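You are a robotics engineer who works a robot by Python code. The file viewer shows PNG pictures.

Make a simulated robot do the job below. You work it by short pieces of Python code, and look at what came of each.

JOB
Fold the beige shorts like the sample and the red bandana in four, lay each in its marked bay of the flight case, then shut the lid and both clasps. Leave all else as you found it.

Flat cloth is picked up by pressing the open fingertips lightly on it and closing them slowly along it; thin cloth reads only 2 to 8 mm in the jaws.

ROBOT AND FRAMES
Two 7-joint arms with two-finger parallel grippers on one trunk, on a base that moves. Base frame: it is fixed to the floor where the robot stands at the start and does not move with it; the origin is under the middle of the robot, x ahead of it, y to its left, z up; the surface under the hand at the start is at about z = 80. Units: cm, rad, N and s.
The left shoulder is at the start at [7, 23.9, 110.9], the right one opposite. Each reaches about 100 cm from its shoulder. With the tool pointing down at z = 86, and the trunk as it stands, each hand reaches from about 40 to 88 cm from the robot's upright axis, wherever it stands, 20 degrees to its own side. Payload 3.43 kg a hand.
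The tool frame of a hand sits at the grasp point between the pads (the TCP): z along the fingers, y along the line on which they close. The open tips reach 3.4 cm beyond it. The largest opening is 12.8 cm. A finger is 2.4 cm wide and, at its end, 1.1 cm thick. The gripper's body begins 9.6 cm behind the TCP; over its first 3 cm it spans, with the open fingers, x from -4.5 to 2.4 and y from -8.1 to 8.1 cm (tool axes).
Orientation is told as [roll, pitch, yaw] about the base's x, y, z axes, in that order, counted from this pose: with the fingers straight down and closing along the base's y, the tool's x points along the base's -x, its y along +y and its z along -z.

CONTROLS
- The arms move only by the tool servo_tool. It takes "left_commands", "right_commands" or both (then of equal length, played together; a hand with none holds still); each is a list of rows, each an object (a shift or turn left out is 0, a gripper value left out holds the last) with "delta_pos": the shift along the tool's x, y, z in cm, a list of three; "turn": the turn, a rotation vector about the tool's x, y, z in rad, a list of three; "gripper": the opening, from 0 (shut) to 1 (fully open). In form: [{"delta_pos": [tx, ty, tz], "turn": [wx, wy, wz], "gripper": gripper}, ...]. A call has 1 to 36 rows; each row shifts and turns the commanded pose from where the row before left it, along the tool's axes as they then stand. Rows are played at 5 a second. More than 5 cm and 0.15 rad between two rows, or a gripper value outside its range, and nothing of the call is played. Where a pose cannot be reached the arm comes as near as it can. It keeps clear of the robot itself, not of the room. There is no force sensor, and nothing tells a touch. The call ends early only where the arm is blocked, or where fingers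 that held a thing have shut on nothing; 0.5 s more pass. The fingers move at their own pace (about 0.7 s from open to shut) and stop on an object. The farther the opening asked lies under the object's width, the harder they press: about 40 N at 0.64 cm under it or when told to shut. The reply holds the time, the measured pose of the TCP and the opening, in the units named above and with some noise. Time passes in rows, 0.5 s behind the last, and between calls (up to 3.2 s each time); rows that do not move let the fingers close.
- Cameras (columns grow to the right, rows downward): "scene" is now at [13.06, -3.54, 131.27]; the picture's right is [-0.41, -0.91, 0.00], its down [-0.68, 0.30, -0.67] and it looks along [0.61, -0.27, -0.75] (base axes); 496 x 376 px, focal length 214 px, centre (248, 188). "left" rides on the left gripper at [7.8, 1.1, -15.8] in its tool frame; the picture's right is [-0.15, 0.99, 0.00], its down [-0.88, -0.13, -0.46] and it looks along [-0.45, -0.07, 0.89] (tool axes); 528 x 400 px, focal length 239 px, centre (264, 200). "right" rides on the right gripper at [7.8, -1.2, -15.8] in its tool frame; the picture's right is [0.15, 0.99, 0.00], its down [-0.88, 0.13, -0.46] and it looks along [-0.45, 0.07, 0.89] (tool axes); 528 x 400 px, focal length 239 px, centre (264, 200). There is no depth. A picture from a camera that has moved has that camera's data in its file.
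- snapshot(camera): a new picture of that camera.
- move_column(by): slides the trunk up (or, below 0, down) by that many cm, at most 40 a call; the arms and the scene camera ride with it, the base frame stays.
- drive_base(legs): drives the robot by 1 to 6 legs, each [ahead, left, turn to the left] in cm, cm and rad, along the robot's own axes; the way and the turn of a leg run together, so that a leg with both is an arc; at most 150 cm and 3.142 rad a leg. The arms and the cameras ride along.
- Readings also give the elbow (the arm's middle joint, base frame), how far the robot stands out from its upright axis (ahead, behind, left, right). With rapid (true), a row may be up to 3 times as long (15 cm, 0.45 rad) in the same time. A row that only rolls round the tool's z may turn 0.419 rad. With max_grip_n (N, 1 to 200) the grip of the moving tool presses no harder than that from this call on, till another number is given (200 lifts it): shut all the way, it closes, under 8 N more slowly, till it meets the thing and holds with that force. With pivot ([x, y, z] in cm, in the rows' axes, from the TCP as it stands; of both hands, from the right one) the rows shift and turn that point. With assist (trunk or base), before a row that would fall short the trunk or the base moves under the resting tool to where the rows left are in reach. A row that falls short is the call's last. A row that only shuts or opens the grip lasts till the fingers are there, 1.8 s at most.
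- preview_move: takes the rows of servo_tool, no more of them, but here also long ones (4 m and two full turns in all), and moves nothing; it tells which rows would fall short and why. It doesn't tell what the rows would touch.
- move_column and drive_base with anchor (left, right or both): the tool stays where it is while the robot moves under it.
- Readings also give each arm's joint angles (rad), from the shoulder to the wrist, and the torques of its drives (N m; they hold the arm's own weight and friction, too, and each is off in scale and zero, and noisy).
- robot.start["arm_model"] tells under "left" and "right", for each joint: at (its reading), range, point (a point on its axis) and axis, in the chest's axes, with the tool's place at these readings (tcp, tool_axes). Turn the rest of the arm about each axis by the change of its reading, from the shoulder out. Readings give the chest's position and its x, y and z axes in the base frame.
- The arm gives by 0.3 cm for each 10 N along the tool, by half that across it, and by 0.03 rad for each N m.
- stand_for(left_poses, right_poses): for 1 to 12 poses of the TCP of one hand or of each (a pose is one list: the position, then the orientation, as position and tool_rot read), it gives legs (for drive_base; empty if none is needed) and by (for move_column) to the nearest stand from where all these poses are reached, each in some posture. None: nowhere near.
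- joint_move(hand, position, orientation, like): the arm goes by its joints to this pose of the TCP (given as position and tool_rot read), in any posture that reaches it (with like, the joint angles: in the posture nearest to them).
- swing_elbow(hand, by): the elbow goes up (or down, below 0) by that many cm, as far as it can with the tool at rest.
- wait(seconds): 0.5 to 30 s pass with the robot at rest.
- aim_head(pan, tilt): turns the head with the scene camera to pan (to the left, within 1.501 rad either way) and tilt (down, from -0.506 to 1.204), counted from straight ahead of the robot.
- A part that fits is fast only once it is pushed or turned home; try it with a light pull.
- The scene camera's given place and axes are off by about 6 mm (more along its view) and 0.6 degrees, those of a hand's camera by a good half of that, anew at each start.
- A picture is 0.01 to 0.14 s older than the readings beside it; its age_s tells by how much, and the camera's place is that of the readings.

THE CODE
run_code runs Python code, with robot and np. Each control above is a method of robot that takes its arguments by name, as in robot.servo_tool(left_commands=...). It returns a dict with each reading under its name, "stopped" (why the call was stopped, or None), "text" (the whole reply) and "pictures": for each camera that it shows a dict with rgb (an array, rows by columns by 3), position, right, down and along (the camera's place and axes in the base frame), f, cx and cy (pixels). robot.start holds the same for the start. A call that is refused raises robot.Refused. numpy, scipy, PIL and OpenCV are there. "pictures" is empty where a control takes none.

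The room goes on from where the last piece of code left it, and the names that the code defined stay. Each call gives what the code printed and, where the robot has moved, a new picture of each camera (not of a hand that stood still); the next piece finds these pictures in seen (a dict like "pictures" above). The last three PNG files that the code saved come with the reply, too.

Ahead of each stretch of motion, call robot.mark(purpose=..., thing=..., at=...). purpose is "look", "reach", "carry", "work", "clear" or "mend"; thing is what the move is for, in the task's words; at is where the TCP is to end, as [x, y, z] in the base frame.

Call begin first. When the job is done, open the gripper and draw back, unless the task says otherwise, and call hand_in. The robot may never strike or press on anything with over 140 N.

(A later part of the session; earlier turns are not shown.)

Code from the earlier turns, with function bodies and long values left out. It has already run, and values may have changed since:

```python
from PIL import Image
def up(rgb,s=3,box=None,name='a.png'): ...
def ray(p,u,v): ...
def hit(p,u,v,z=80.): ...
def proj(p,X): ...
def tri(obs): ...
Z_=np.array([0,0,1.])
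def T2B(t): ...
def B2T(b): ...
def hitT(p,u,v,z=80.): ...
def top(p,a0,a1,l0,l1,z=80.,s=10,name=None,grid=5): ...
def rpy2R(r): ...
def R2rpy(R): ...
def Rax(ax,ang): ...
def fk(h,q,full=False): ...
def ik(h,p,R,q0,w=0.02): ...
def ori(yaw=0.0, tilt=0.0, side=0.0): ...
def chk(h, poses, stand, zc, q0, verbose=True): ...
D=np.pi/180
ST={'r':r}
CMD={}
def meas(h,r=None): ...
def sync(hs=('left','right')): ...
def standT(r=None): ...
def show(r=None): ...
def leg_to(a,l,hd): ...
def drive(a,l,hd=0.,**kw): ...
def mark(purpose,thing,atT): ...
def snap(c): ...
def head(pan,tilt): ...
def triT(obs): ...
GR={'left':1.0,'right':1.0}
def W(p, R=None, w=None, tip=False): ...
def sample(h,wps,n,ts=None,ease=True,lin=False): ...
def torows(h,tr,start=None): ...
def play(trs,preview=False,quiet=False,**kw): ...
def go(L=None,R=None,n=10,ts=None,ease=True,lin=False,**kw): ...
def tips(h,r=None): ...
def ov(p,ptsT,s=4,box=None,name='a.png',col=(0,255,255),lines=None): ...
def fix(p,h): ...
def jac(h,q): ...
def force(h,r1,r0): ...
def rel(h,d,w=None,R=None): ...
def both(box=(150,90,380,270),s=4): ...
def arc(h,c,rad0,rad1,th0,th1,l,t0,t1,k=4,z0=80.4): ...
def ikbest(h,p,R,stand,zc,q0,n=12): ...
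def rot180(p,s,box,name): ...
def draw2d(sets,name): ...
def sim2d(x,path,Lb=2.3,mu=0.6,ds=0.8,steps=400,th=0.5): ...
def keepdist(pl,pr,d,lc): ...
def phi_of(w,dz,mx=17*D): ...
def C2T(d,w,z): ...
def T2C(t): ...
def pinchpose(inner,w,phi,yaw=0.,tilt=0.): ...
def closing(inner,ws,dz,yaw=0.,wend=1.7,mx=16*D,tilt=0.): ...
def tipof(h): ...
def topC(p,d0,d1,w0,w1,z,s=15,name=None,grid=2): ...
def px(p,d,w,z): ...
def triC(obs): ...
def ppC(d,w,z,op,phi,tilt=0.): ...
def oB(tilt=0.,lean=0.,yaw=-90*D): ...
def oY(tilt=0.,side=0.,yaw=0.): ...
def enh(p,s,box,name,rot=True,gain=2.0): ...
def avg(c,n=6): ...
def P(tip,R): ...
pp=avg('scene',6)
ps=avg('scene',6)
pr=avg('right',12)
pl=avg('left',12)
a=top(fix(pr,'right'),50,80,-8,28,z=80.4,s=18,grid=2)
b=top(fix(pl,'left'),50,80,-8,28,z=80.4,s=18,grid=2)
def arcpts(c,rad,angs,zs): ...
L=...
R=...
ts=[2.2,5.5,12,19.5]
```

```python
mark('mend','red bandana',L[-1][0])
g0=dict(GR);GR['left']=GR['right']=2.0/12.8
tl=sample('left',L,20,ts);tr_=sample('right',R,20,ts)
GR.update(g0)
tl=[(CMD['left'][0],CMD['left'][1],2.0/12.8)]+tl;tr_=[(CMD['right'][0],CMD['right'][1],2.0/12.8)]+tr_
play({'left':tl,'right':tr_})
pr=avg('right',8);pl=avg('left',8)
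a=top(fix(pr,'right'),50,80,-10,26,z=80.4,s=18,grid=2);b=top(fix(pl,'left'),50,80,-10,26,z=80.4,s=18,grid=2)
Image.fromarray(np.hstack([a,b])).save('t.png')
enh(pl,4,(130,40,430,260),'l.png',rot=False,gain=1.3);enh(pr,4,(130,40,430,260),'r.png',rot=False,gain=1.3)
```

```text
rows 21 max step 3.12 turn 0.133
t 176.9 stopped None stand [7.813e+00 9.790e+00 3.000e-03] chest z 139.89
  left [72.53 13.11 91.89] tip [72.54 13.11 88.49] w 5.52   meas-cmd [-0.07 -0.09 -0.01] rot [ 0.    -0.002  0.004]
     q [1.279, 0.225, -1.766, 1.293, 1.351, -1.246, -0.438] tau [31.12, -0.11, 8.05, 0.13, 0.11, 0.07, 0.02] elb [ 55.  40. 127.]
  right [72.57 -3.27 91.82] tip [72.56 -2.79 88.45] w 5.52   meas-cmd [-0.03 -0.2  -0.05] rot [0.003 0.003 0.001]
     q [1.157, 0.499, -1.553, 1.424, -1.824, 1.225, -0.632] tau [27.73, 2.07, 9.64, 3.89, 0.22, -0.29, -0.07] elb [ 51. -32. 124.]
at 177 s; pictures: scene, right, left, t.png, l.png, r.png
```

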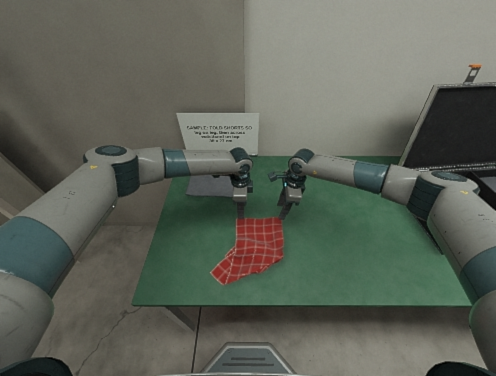

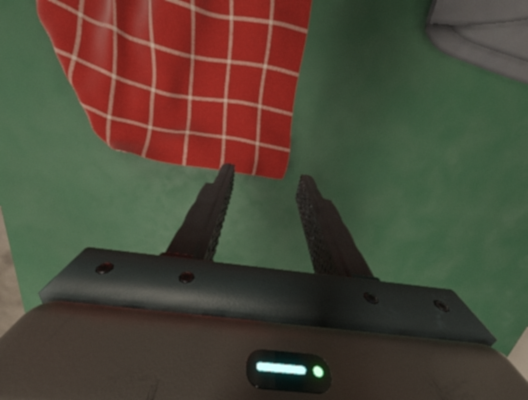

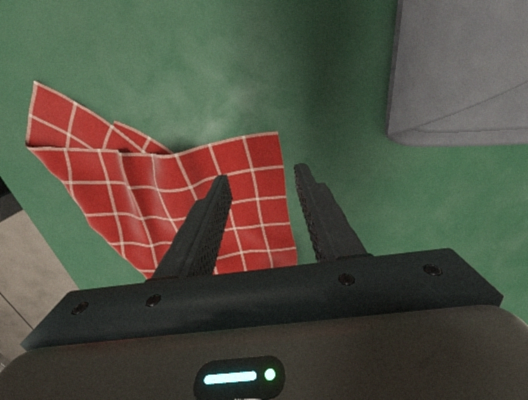

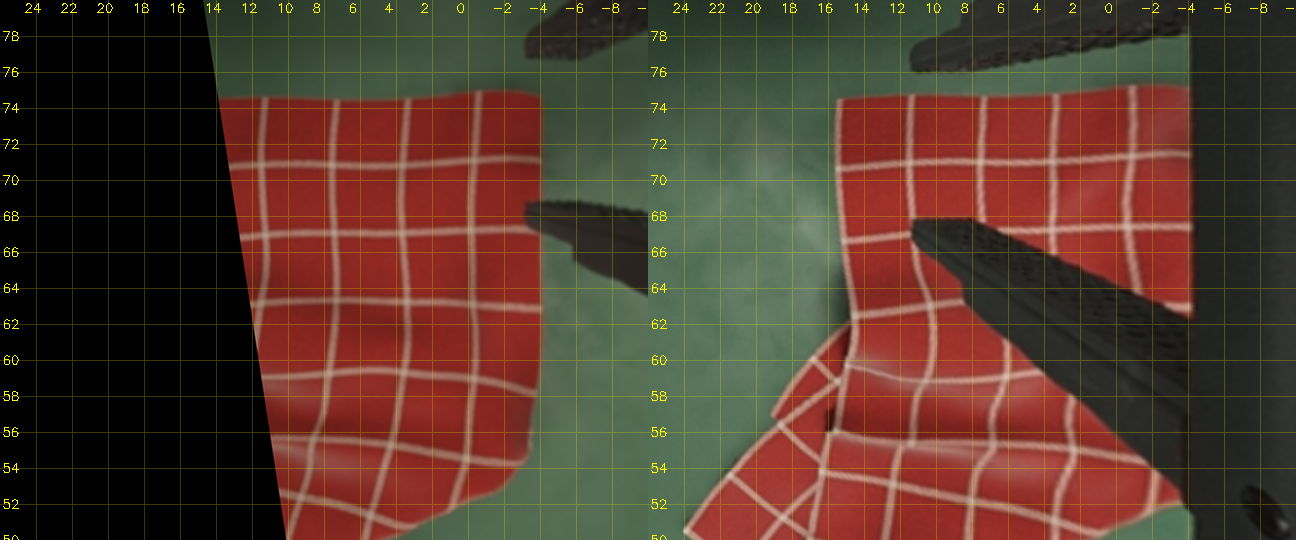

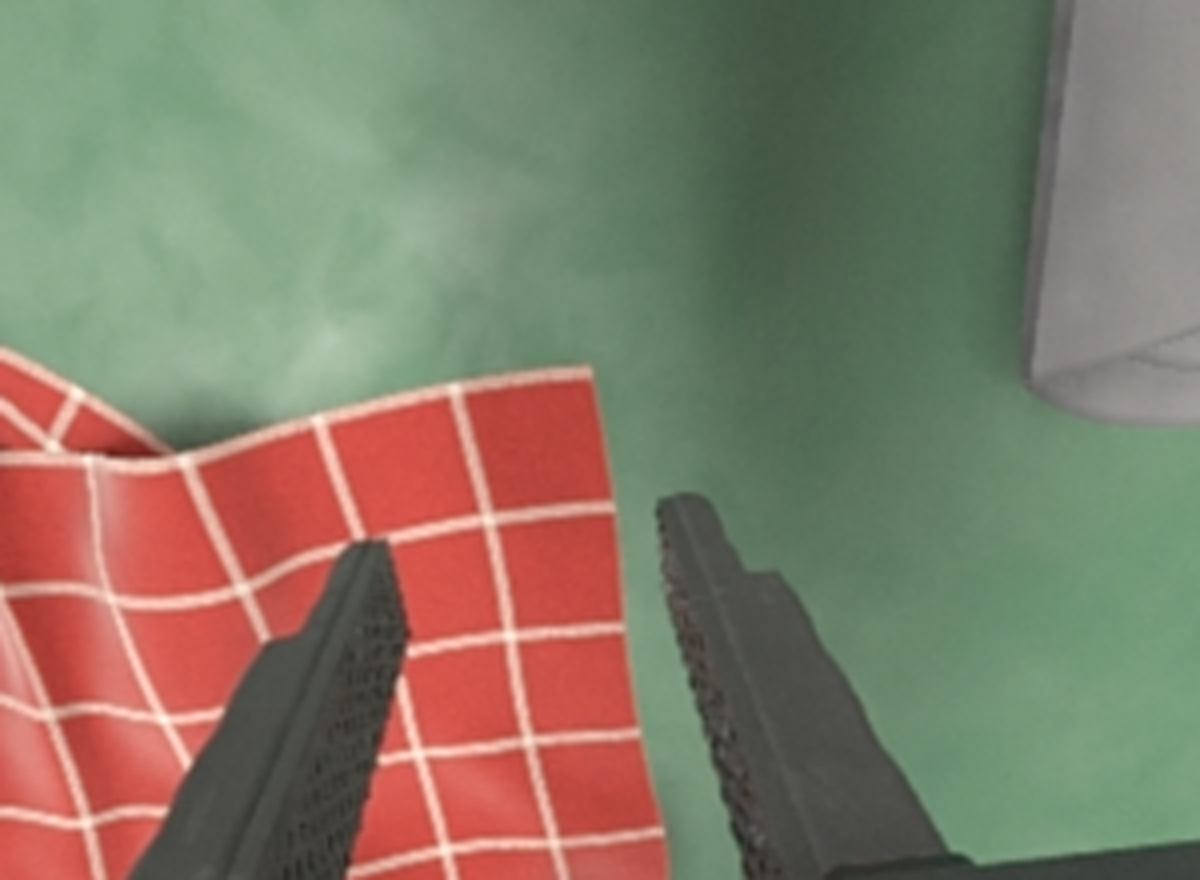

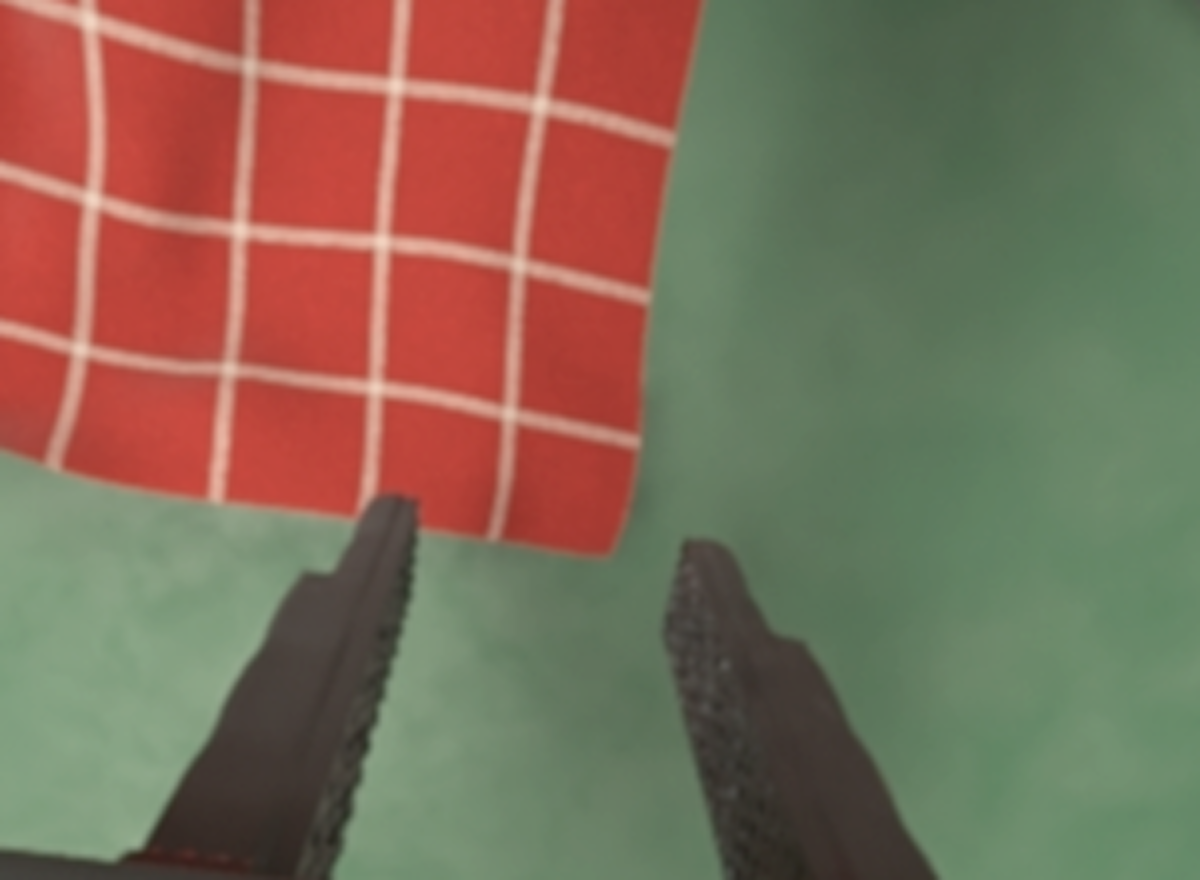

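```python
dz=0.30
IL=np.array([69.8,12.3,80.03]);IR=np.array([69.9,-2.2,80.05])
YW=-90*D
w0=6.2
pL=pinchpose(IL,w0,phi_of(w0,dz),YW,0.);pR=pinchpose(IR,w0,phi_of(w0,dz),YW,-5*D)
upw=lambda p,h:(p[0]+Z_*h,p[1],p[2])
L=[upw(pL,2.5),upw(pL,0.6),pL];R=[upw(pR,2.5),upw(pR,0.6),pR]
go(L,R,n=7,ts=[3,5,7],preview=True)
rfree=ST['r']
mark('mend','red bandana',pL[0])
go(L,R,n=7,ts=[3,5,7])
print(force('left',ST['r'],rfree),force('right',ST['r'],rfree))
both((130,80,400,290),3)
```

```text
rows 7 max step 2.71 turn 0.029
every row is in reach
rows 7 max step 2.71 turn 0.029
t 178.5 stopped None stand [7.813e+00 9.790e+00 3.000e-03] chest z 139.95
  left [73.   12.17 83.57] tip [72.86 12.17 80.17] w 6.12   meas-cmd [-0.05 -0.13  0.28] rot [ 0.    -0.001  0.002]
     q [1.155, 0.11, -1.782, 0.993, 1.375, -1.164, -0.607] tau [26.65, -1.16, 4.77, -0.38, 0.21, 0.23, 0.17] elb [ 54.  36. 122.]
  right [73.08 -2.7  83.65] tip [72.94 -2.39 80.27] w 6.15   meas-cmd [-0.07 -0.2   0.25] rot [ 0.002 -0.004  0.   ]
     q [1.073, 0.372, -1.592, 1.164, -1.841, 1.169, -0.737] tau [25.08, 0.8, 7.28, 3.24, 0.18, -0.55, -0.01] elb [ 51. -26. 120.]
[-0.7  1.7  9.3] [-1.5 -1.8  7. ]
at 179 s; pictures: scene, right, left, hands.png
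```

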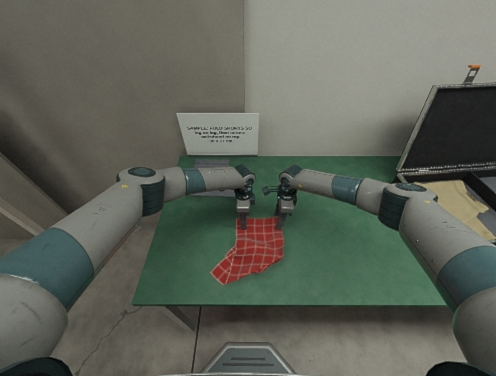

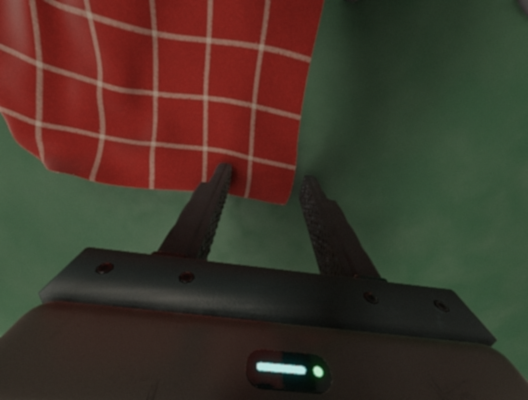

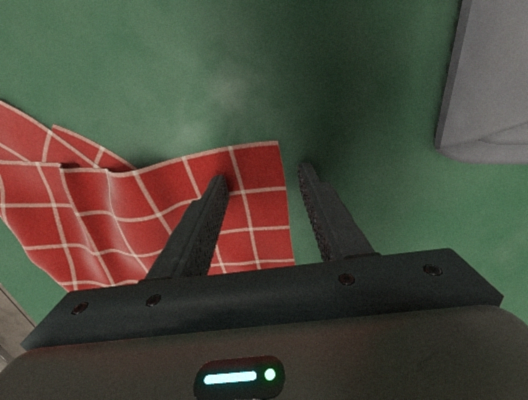

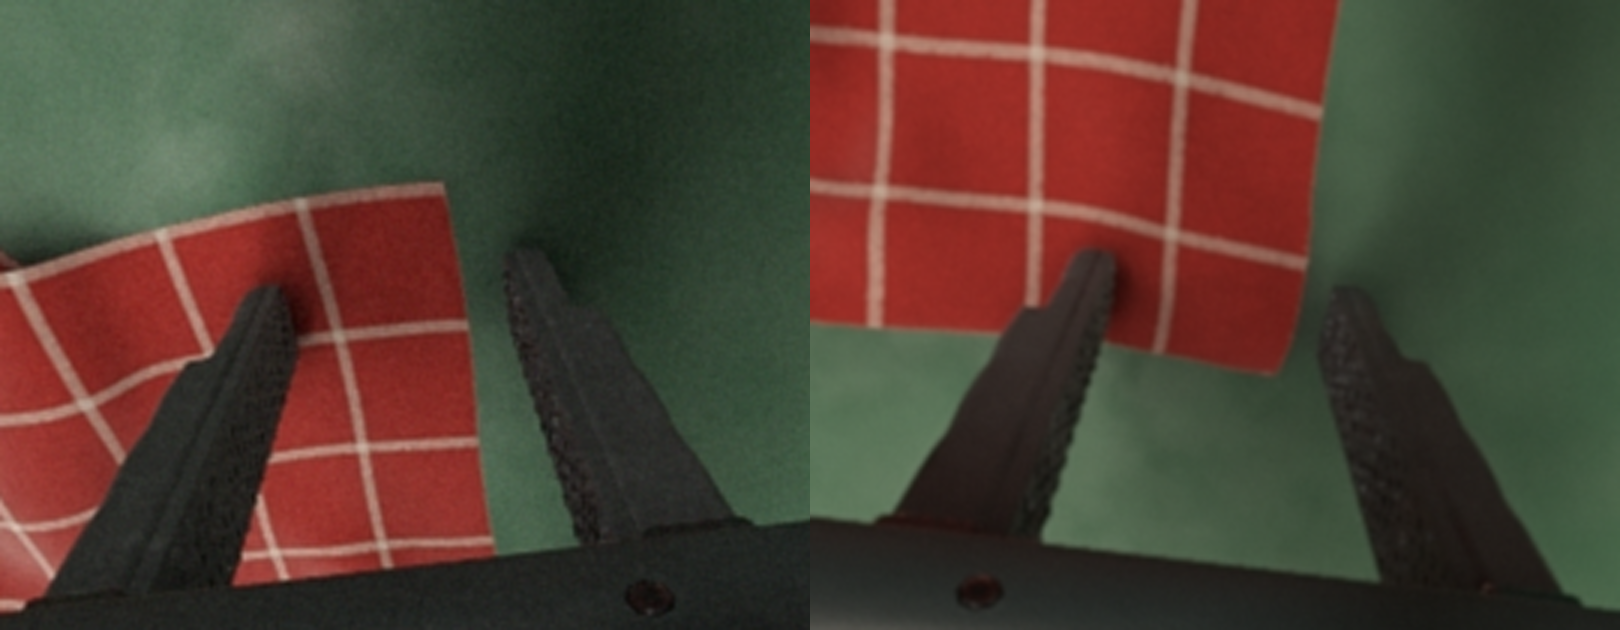

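```python
mark('mend','red bandana',pinchpose(IL,1.7,phi_of(1.7,dz),YW)[0])
ws=[5.6,5.0,4.5,4.0,3.5,3.0,2.5]
play({'left':closing(IL,ws,dz,YW,wend=2.5),'right':closing(IR,ws,dz,YW,wend=2.5,tilt=-5*D)})
print(force('left',ST['r'],rfree),force('right',ST['r'],rfree))
pl=avg('left',8);pr=avg('right',8)
enh(pl,8,(190,110,330,230),'l.png',rot=False,gain=1.8);enh(pr,8,(200,110,340,230),'r.png',rot=False,gain=1.8)
```

```text
rows 7 max step 0.29 turn 0.013
t 180.9 stopped None stand [7.813e+00 9.790e+00 3.000e-03] chest z 139.93
  left [71.57 12.24 83.58] tip [71.29 12.24 80.19] w 2.34   meas-cmd [ 0.21 -0.06  0.28] rot [ 0.    -0.01   0.002]
     q [1.152, 0.124, -1.773, 1.026, 1.393, -1.194, -0.6] tau [23.79, -1.26, 4.42, 1.27, 1.32, -0.6, 0.09] elb [ 54.  36. 122.]
  right [71.59 -2.64 83.66] tip [71.31 -2.34 80.28] w 2.34   meas-cmd [ 0.13 -0.14  0.25] rot [ 0.    -0.01  -0.003]
     q [1.07, 0.382, -1.592, 1.192, -1.819, 1.201, -0.724] tau [22.15, 2.18, 5.68, 4.05, 0.72, 0.27, 0.03] elb [ 51. -27. 120.]
[5.9 0.5 7.8] [4.2 0.4 6.5]
at 181 s; pictures: scene, right, left, l.png, r.png
```

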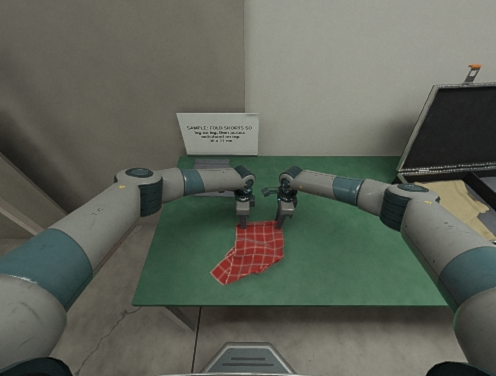

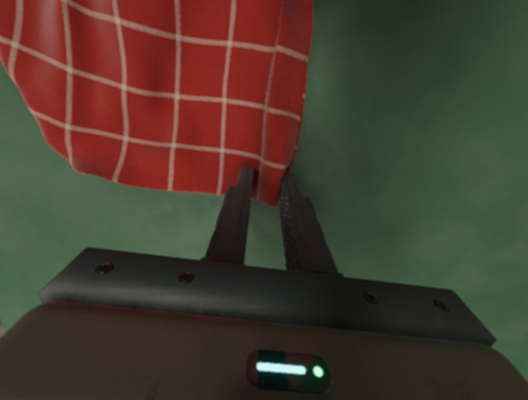

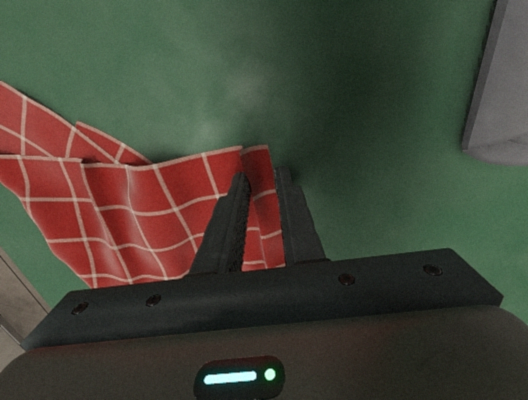

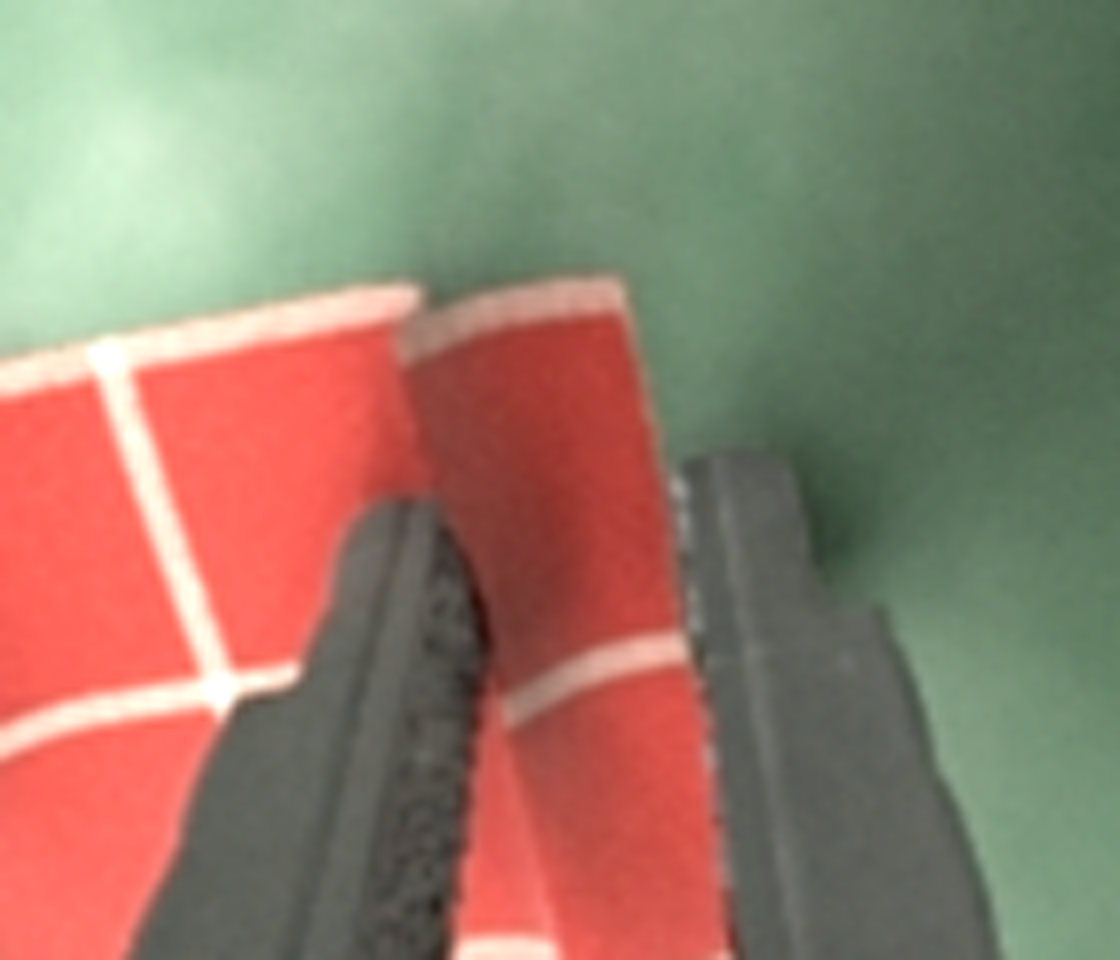

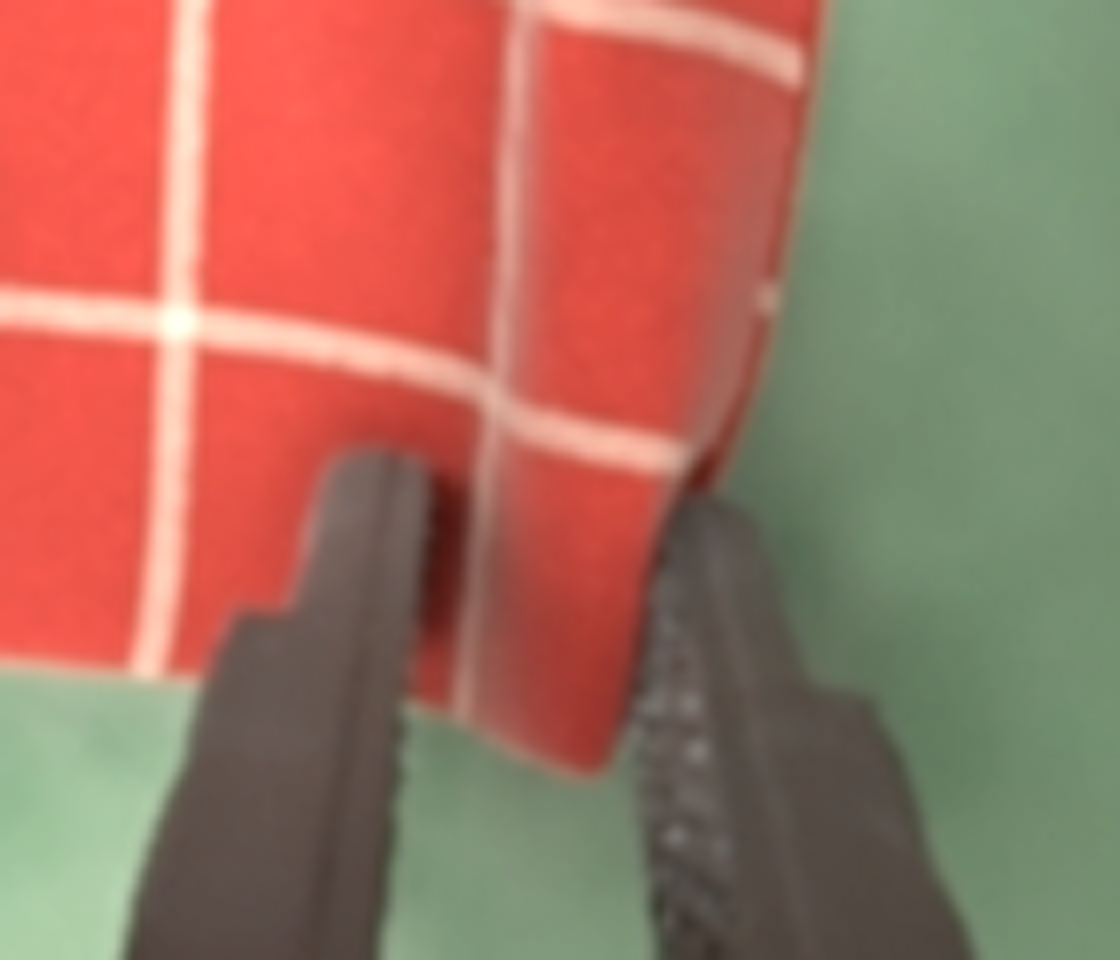

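```python
ws=[2.0,1.5,1.0,0.5,0.,0.]
play({'left':closing(IL,ws,dz,YW,wend=2.0),'right':closing(IR,ws,dz,YW,wend=2.0,tilt=-5*D)})
pl=avg('left',8);pr=avg('right',8)
enh(pl,8,(190,110,330,230),'l.png',rot=False,gain=1.8);enh(pr,8,(200,110,340,230),'r.png',rot=False,gain=1.8)
```

```text
rows 6 max step 0.19 turn 0.017
t 182.6 stopped None stand [7.813e+00 9.790e+00 3.000e-03] chest z 139.93
  left [71.3  12.14 83.8 ] tip [70.92 12.14 80.42] w 0.78   meas-cmd [ 0.13 -0.16  0.5 ] rot [ 0.     0.001 -0.003]
     q [1.148, 0.113, -1.761, 0.998, 1.421, -1.216, -0.635] tau [22.15, -1.13, 3.18, 0.02, 0.48, -0.12, 0.04] elb [ 54.  36. 122.]
  right [71.18 -2.57 83.61] tip [70.8  -2.28 80.24] w 0.3   meas-cmd [-0.09 -0.08  0.2 ] rot [-0.001  0.    -0.   ]
     q [1.068, 0.372, -1.588, 1.171, -1.794, 1.22, -0.742] tau [24.26, 2.54, 6.78, 3.28, 0.1, -0.14, -0.07] elb [ 51. -26. 120.]
at 183 s; pictures: scene, right, left, l.png, r.png
```

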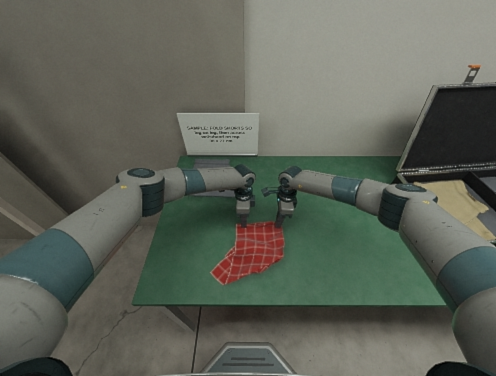

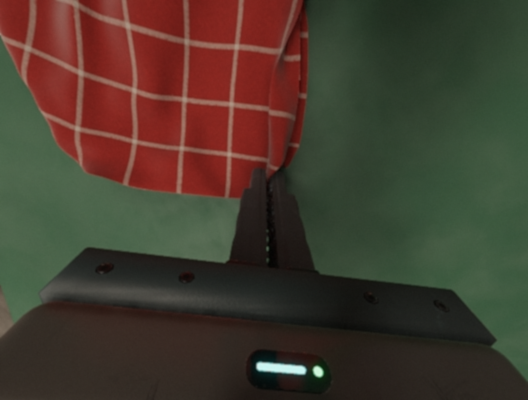

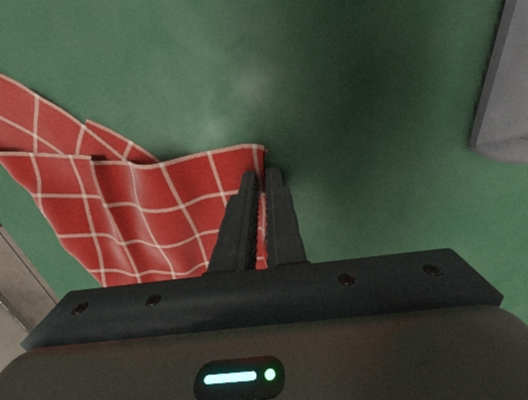

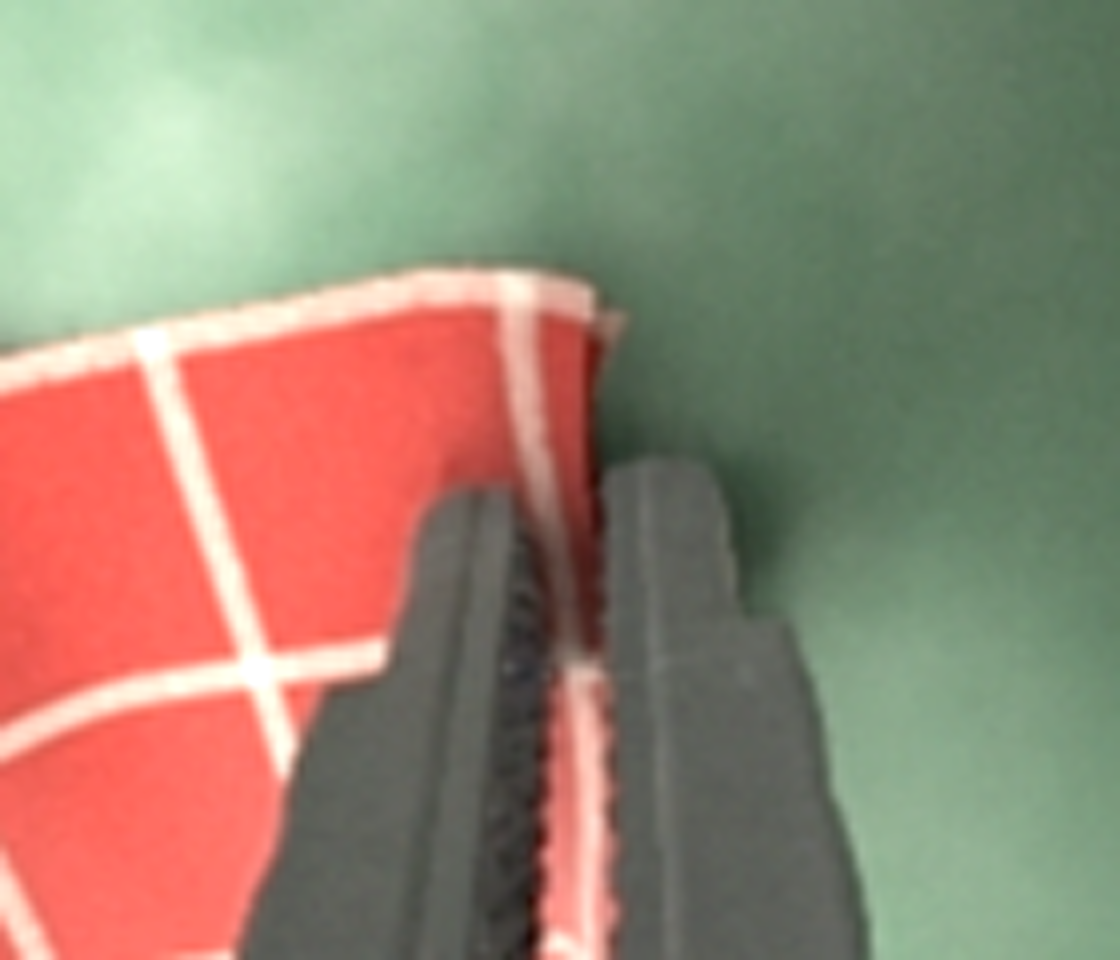

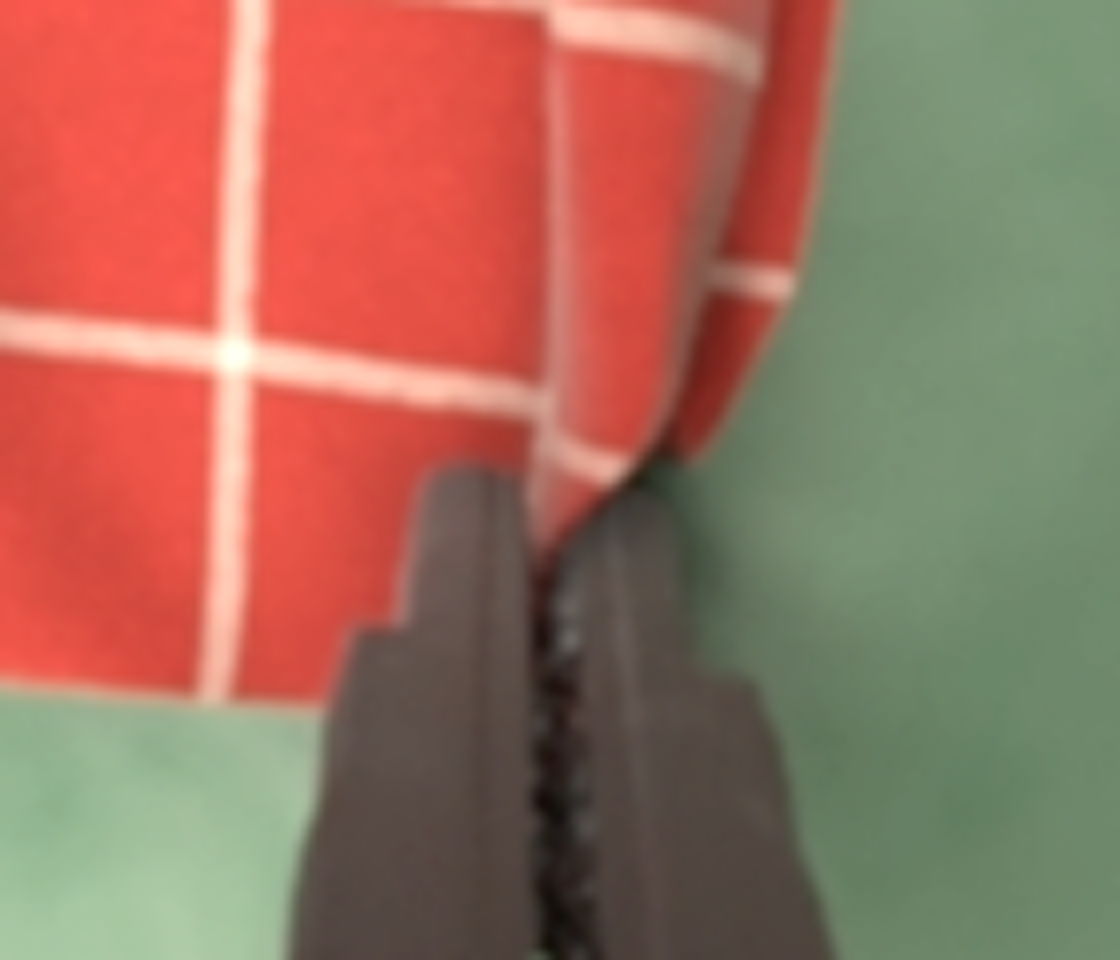

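```python
tl=tipof('left');tr_=tipof('right')
L=[W(tl+(0,0,2.5),CMD['left'][1],tip=True),W(tl+(-2.5,0,9.5),oB(-3*D,0),tip=True)]
R=[W(tr_+(0,0,2.5),CMD['right'][1],tip=True),W(tr_+(-2.5,0,9.5),oB(-3*D,5*D),tip=True)]
mark('mend','red bandana',L[-1][0])
go(L,R,n=7,ts=[3,7])
pl=avg('left',8);pr=avg('right',8);ps=avg('scene',8)
enh(pl,4,(100,60,380,280),'l.png',rot=False,gain=1.6);enh(pr,4,(130,0,410,240),'r.png',rot=False,gain=1.6);enh(ps,8,(195,180,305,290),'s.png',rot=False,gain=1.6)
```

```text
rows 7 max step 2.63 turn 0.019
t 184.5 stopped None stand [7.813e+00 9.790e+00 3.000e-03] chest z 139.95
  left [68.41 12.18 92.81] tip [68.22 12.19 89.42] w 0.21   meas-cmd [-0.06 -0.12 -0.  ] rot [ 0.002  0.005 -0.003]
     q [1.279, 0.244, -1.758, 1.403, 1.375, -1.297, -0.368] tau [30.97, 0.53, 8.17, 0.36, 0.25, -0.26, 0.07] elb [ 55.  41. 127.]
  right [68.57 -2.66 92.85] tip [68.38 -2.37 89.47] w 0.3   meas-cmd [-0.   -0.17 -0.08] rot [-0.     0.003 -0.001]
     q [1.168, 0.508, -1.576, 1.541, -1.833, 1.312, -0.515] tau [27.52, 2.88, 10.21, 4.26, 0.23, -0.03, -0.06] elb [ 51. -32. 125.]
at 185 s; pictures: scene, right, left, l.png, r.png, s.png
```

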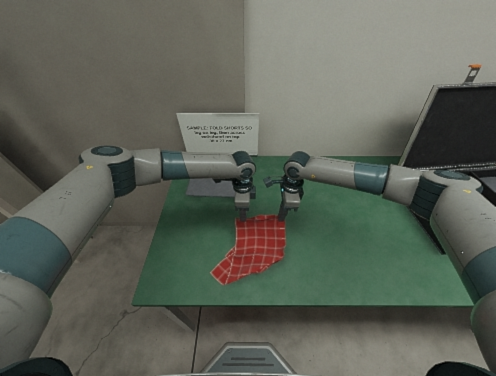

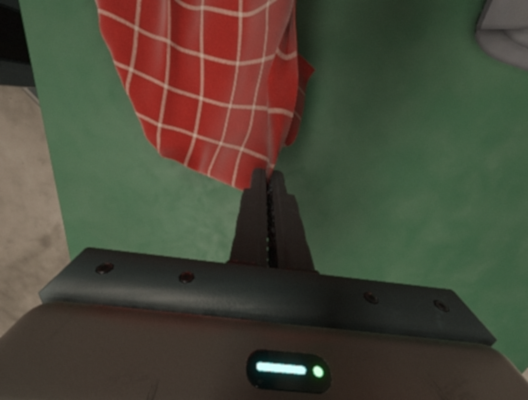

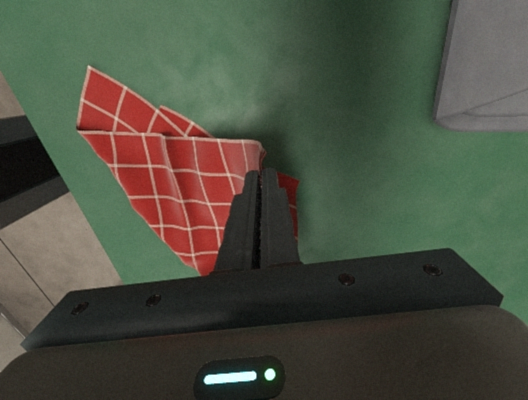

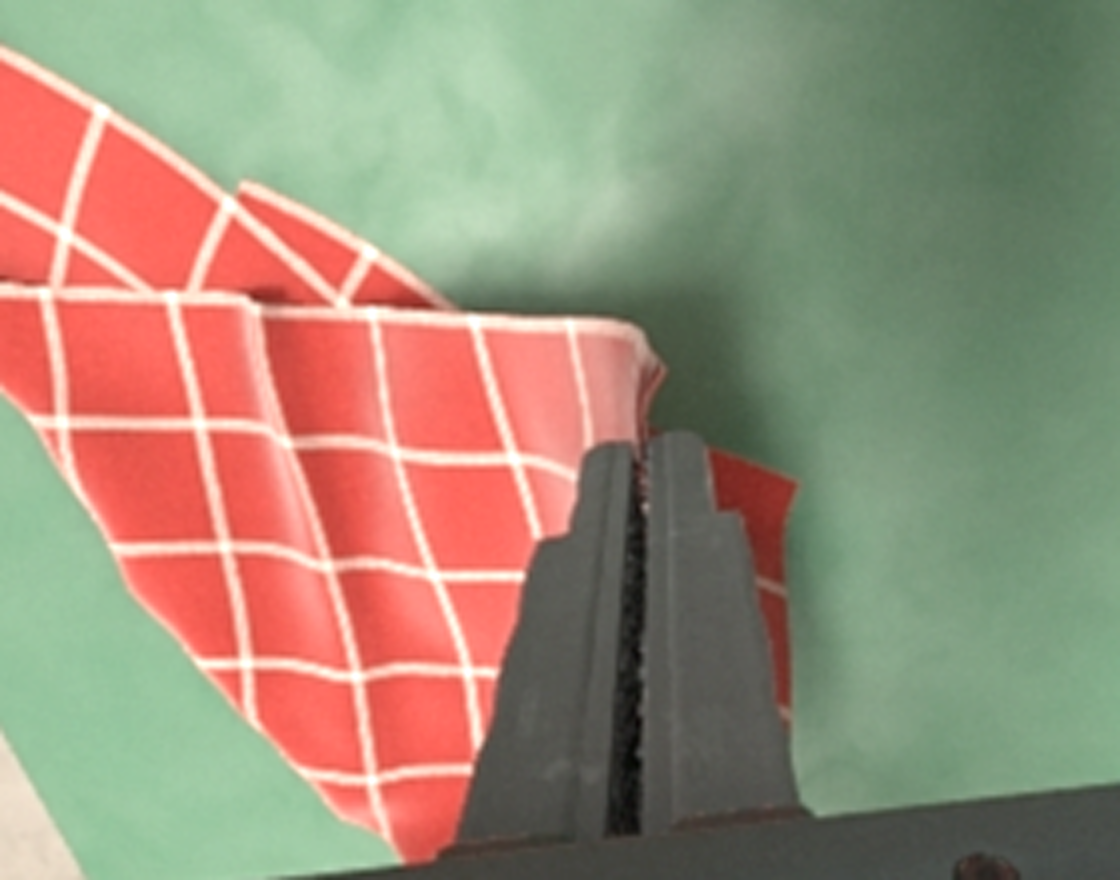

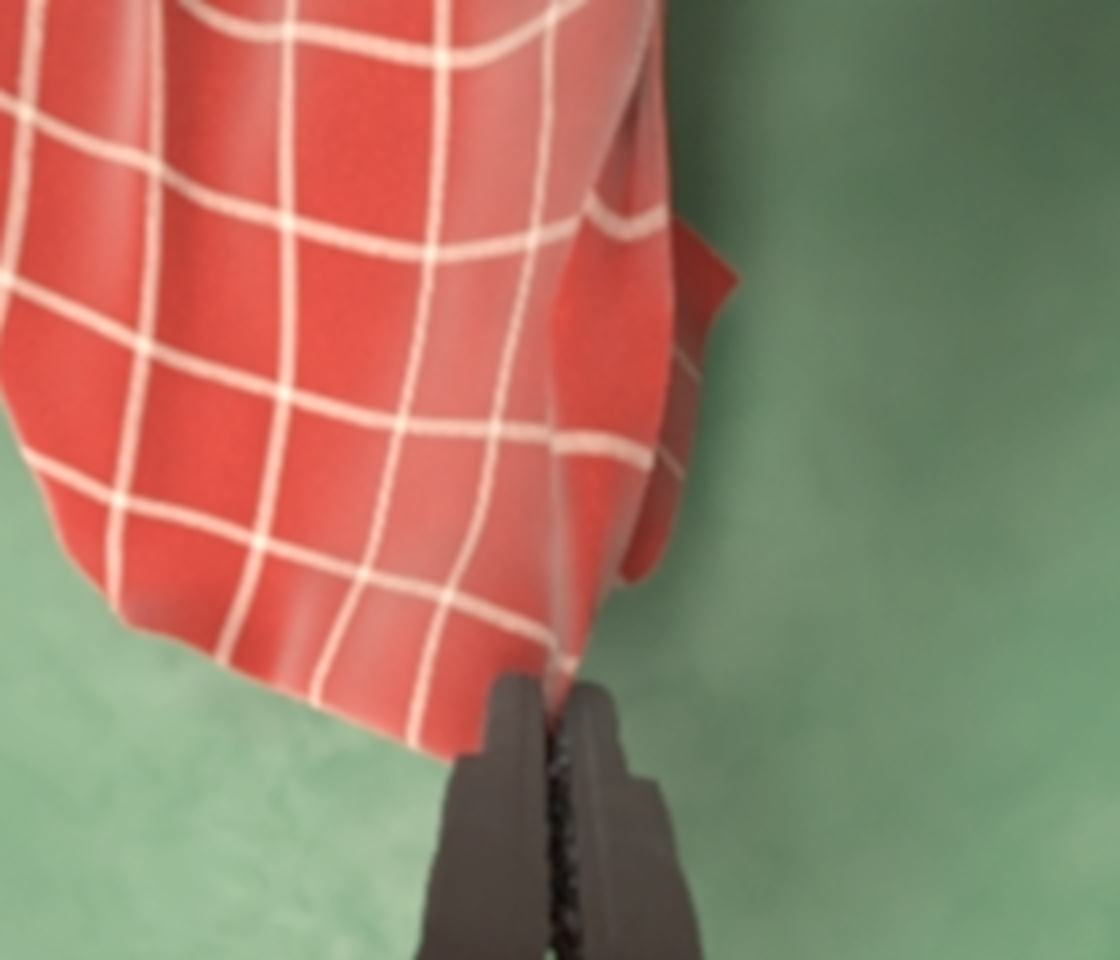

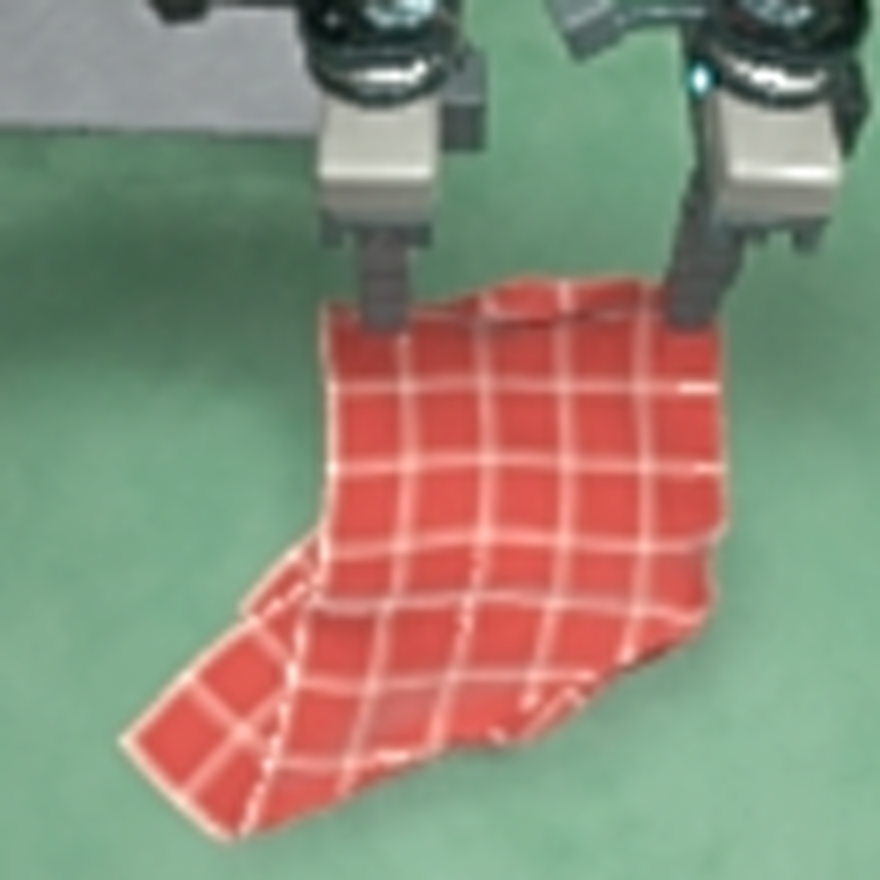

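```python
fl=fix(pl,'left');fr=fix(pr,'right')
print('K2',triT([(fl,298.75,181.25),(fr,315,68.75)]))
for nm,(u,v) in dict(K2=(315,68.75),l1=(130+697/4,375/4),l2=(130+683/4,475/4),c=(130+640/4,582/4),c2=(130+618/4,583/4)).items(): print(nm,np.round(hitT(fr,u,v,80.2),1))
for nm,(u,v) in dict(K2=(298.75,181.25),l1=(100+785/4,60+592/4),l2=(100+790/4,60+718/4),s=(100+710/4,60+450/4),s2=(100+652/4,60+428/4)).items(): print(nm,np.round(hitT(fl,u,v,80.2),1))
pr=avg('right',16);enh(pr,9,(250,40,340,180),'r.png',rot=False,gain=2.2)
pl=avg('left',16);enh(pl,9,(230,130,330,270),'l.png',rot=False,gain=2.2)
```

```text
K2 (array([71.6,  8.1, 80.7]), [[np.float64(-0.4), np.float64(-0.0)], [np.float64(0.4), np.float64(0.1)]])
K2 [71.6  8.1 80.2]
l1 [71.   5.6 80.2]
l2 [71.1  3.  80.2]
c [70.4 -0.2 80.2]
c2 [69.8 -0.3 80.2]
K2 [71.7  7.8 80.2]
l1 [71.   4.  80.2]
l2 [70.8 -1.2 80.2]
s [69.1  9.4 80.2]
s2 [67.4 10.3 80.2]
at 185 s; pictures: r.png, l.png
```

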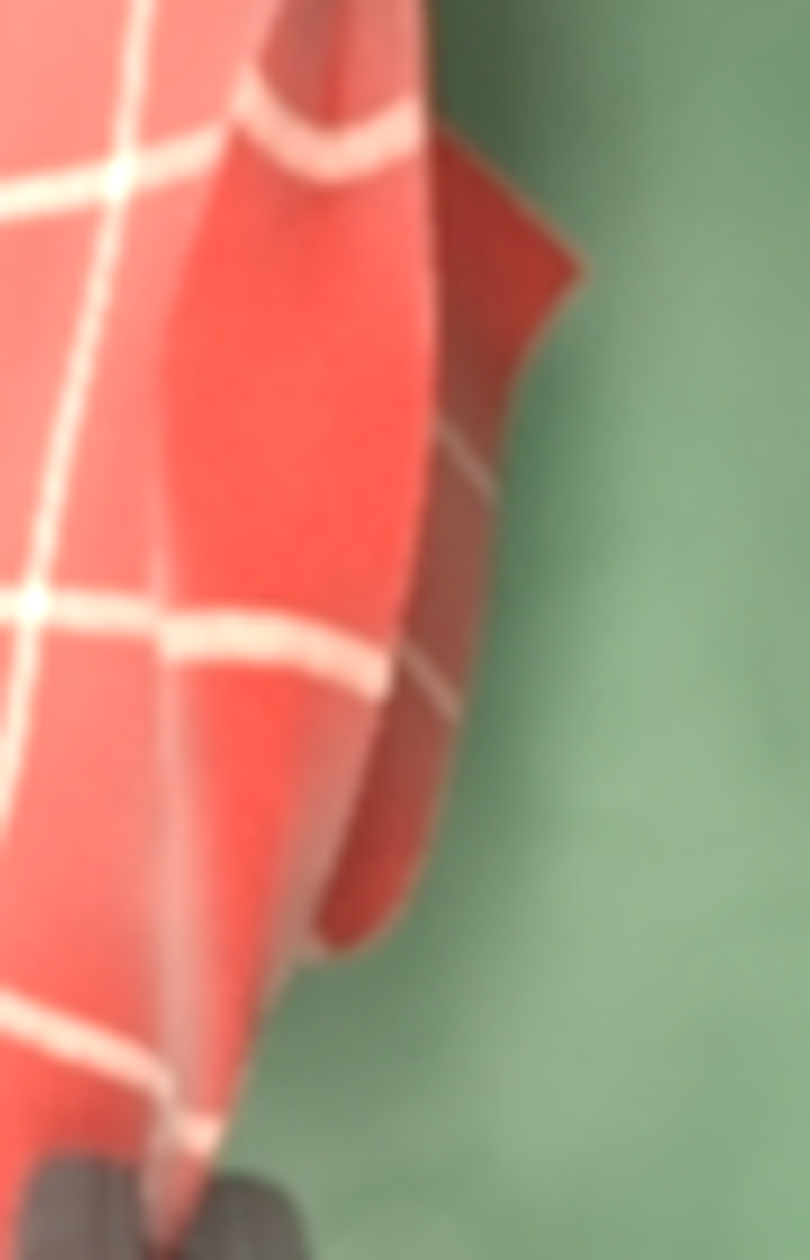

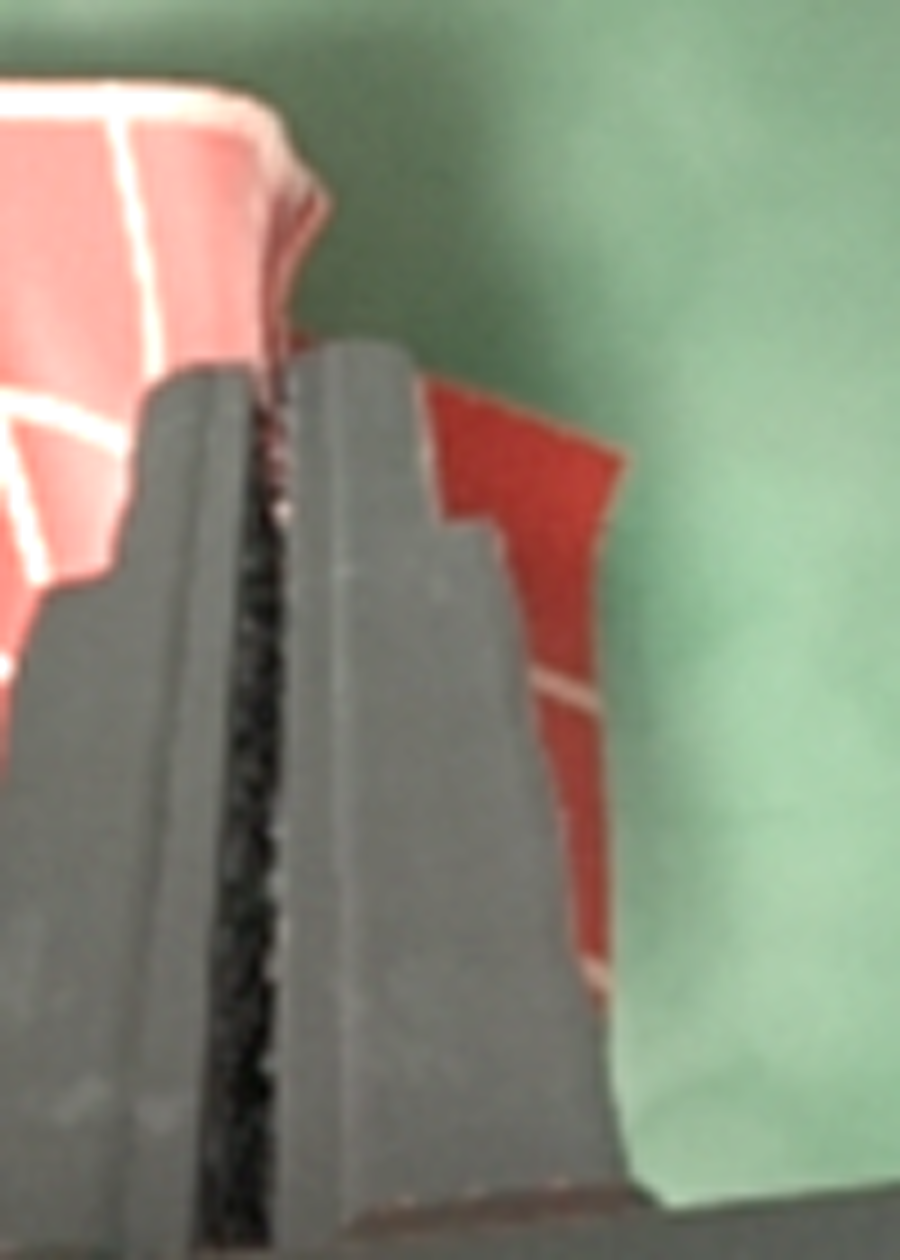

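```python
tl=tipof('left');tr_=tipof('right');print(tl,tr_)
L=[W((68.2,7.6,85.2),oB(-2*D,-1*D),tip=True),W((68.1,2.7,81.0),oB(0,0),tip=True)]
R=[W((68.4,-6.3,85.2),oB(-3*D,7*D),tip=True),W((68.3,-10.8,80.9),oB(-3*D,9*D),tip=True)]
r_=go(L,R,n=8,preview=True)
if 'every row' in r_['text']:
    mark('mend','red bandana',L[-1][0])
    go(L,R,n=8)
    pl=avg('left',8);pr=avg('right',8);ps=avg('scene',8)
    enh(pl,4,(100,60,380,280),'l.png',rot=False,gain=1.6);enh(pr,4,(130,0,410,240),'r.png',rot=False,gain=1.6);enh(ps,8,(205,190,315,300),'s.png',rot=False,gain=1.6)
```

```text
[68.29380799 12.3        89.41888889] [68.39380799 -2.2        89.54347578]
rows 8 max step 2.05 turn 0.012
every row is in reach
rows 8 max step 2.05 turn 0.012
t 186.8 stopped None stand [7.813e+00 9.790e+00 3.000e-03] chest z 139.94
  left [68.06  2.53 84.54] tip [68.06  2.56 81.14] w 0.21   meas-cmd [-0.04 -0.17  0.14] rot [0.007 0.002 0.002]
     q [1.152, -0.014, -1.806, 1.089, 1.276, -1.194, -0.361] tau [26.23, -3.2, 5.91, -0.04, 0.11, 0.46, 0.06] elb [ 54.  30. 122.]
  right [ 68.45 -11.47  84.23] tip [ 68.27 -10.94  80.88] w 0.3   meas-cmd [-0.03 -0.14 -0.02] rot [-0.002 -0.001  0.003]
     q [1.031, 0.625, -1.566, 1.4, -1.813, 1.121, -0.778] tau [24.18, 5.6, 8.77, 3.46, 0.21, -0.12, -0.11] elb [ 47. -36. 121.]
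at 187 s; pictures: scene, right, left, l.png, r.png, s.png
```

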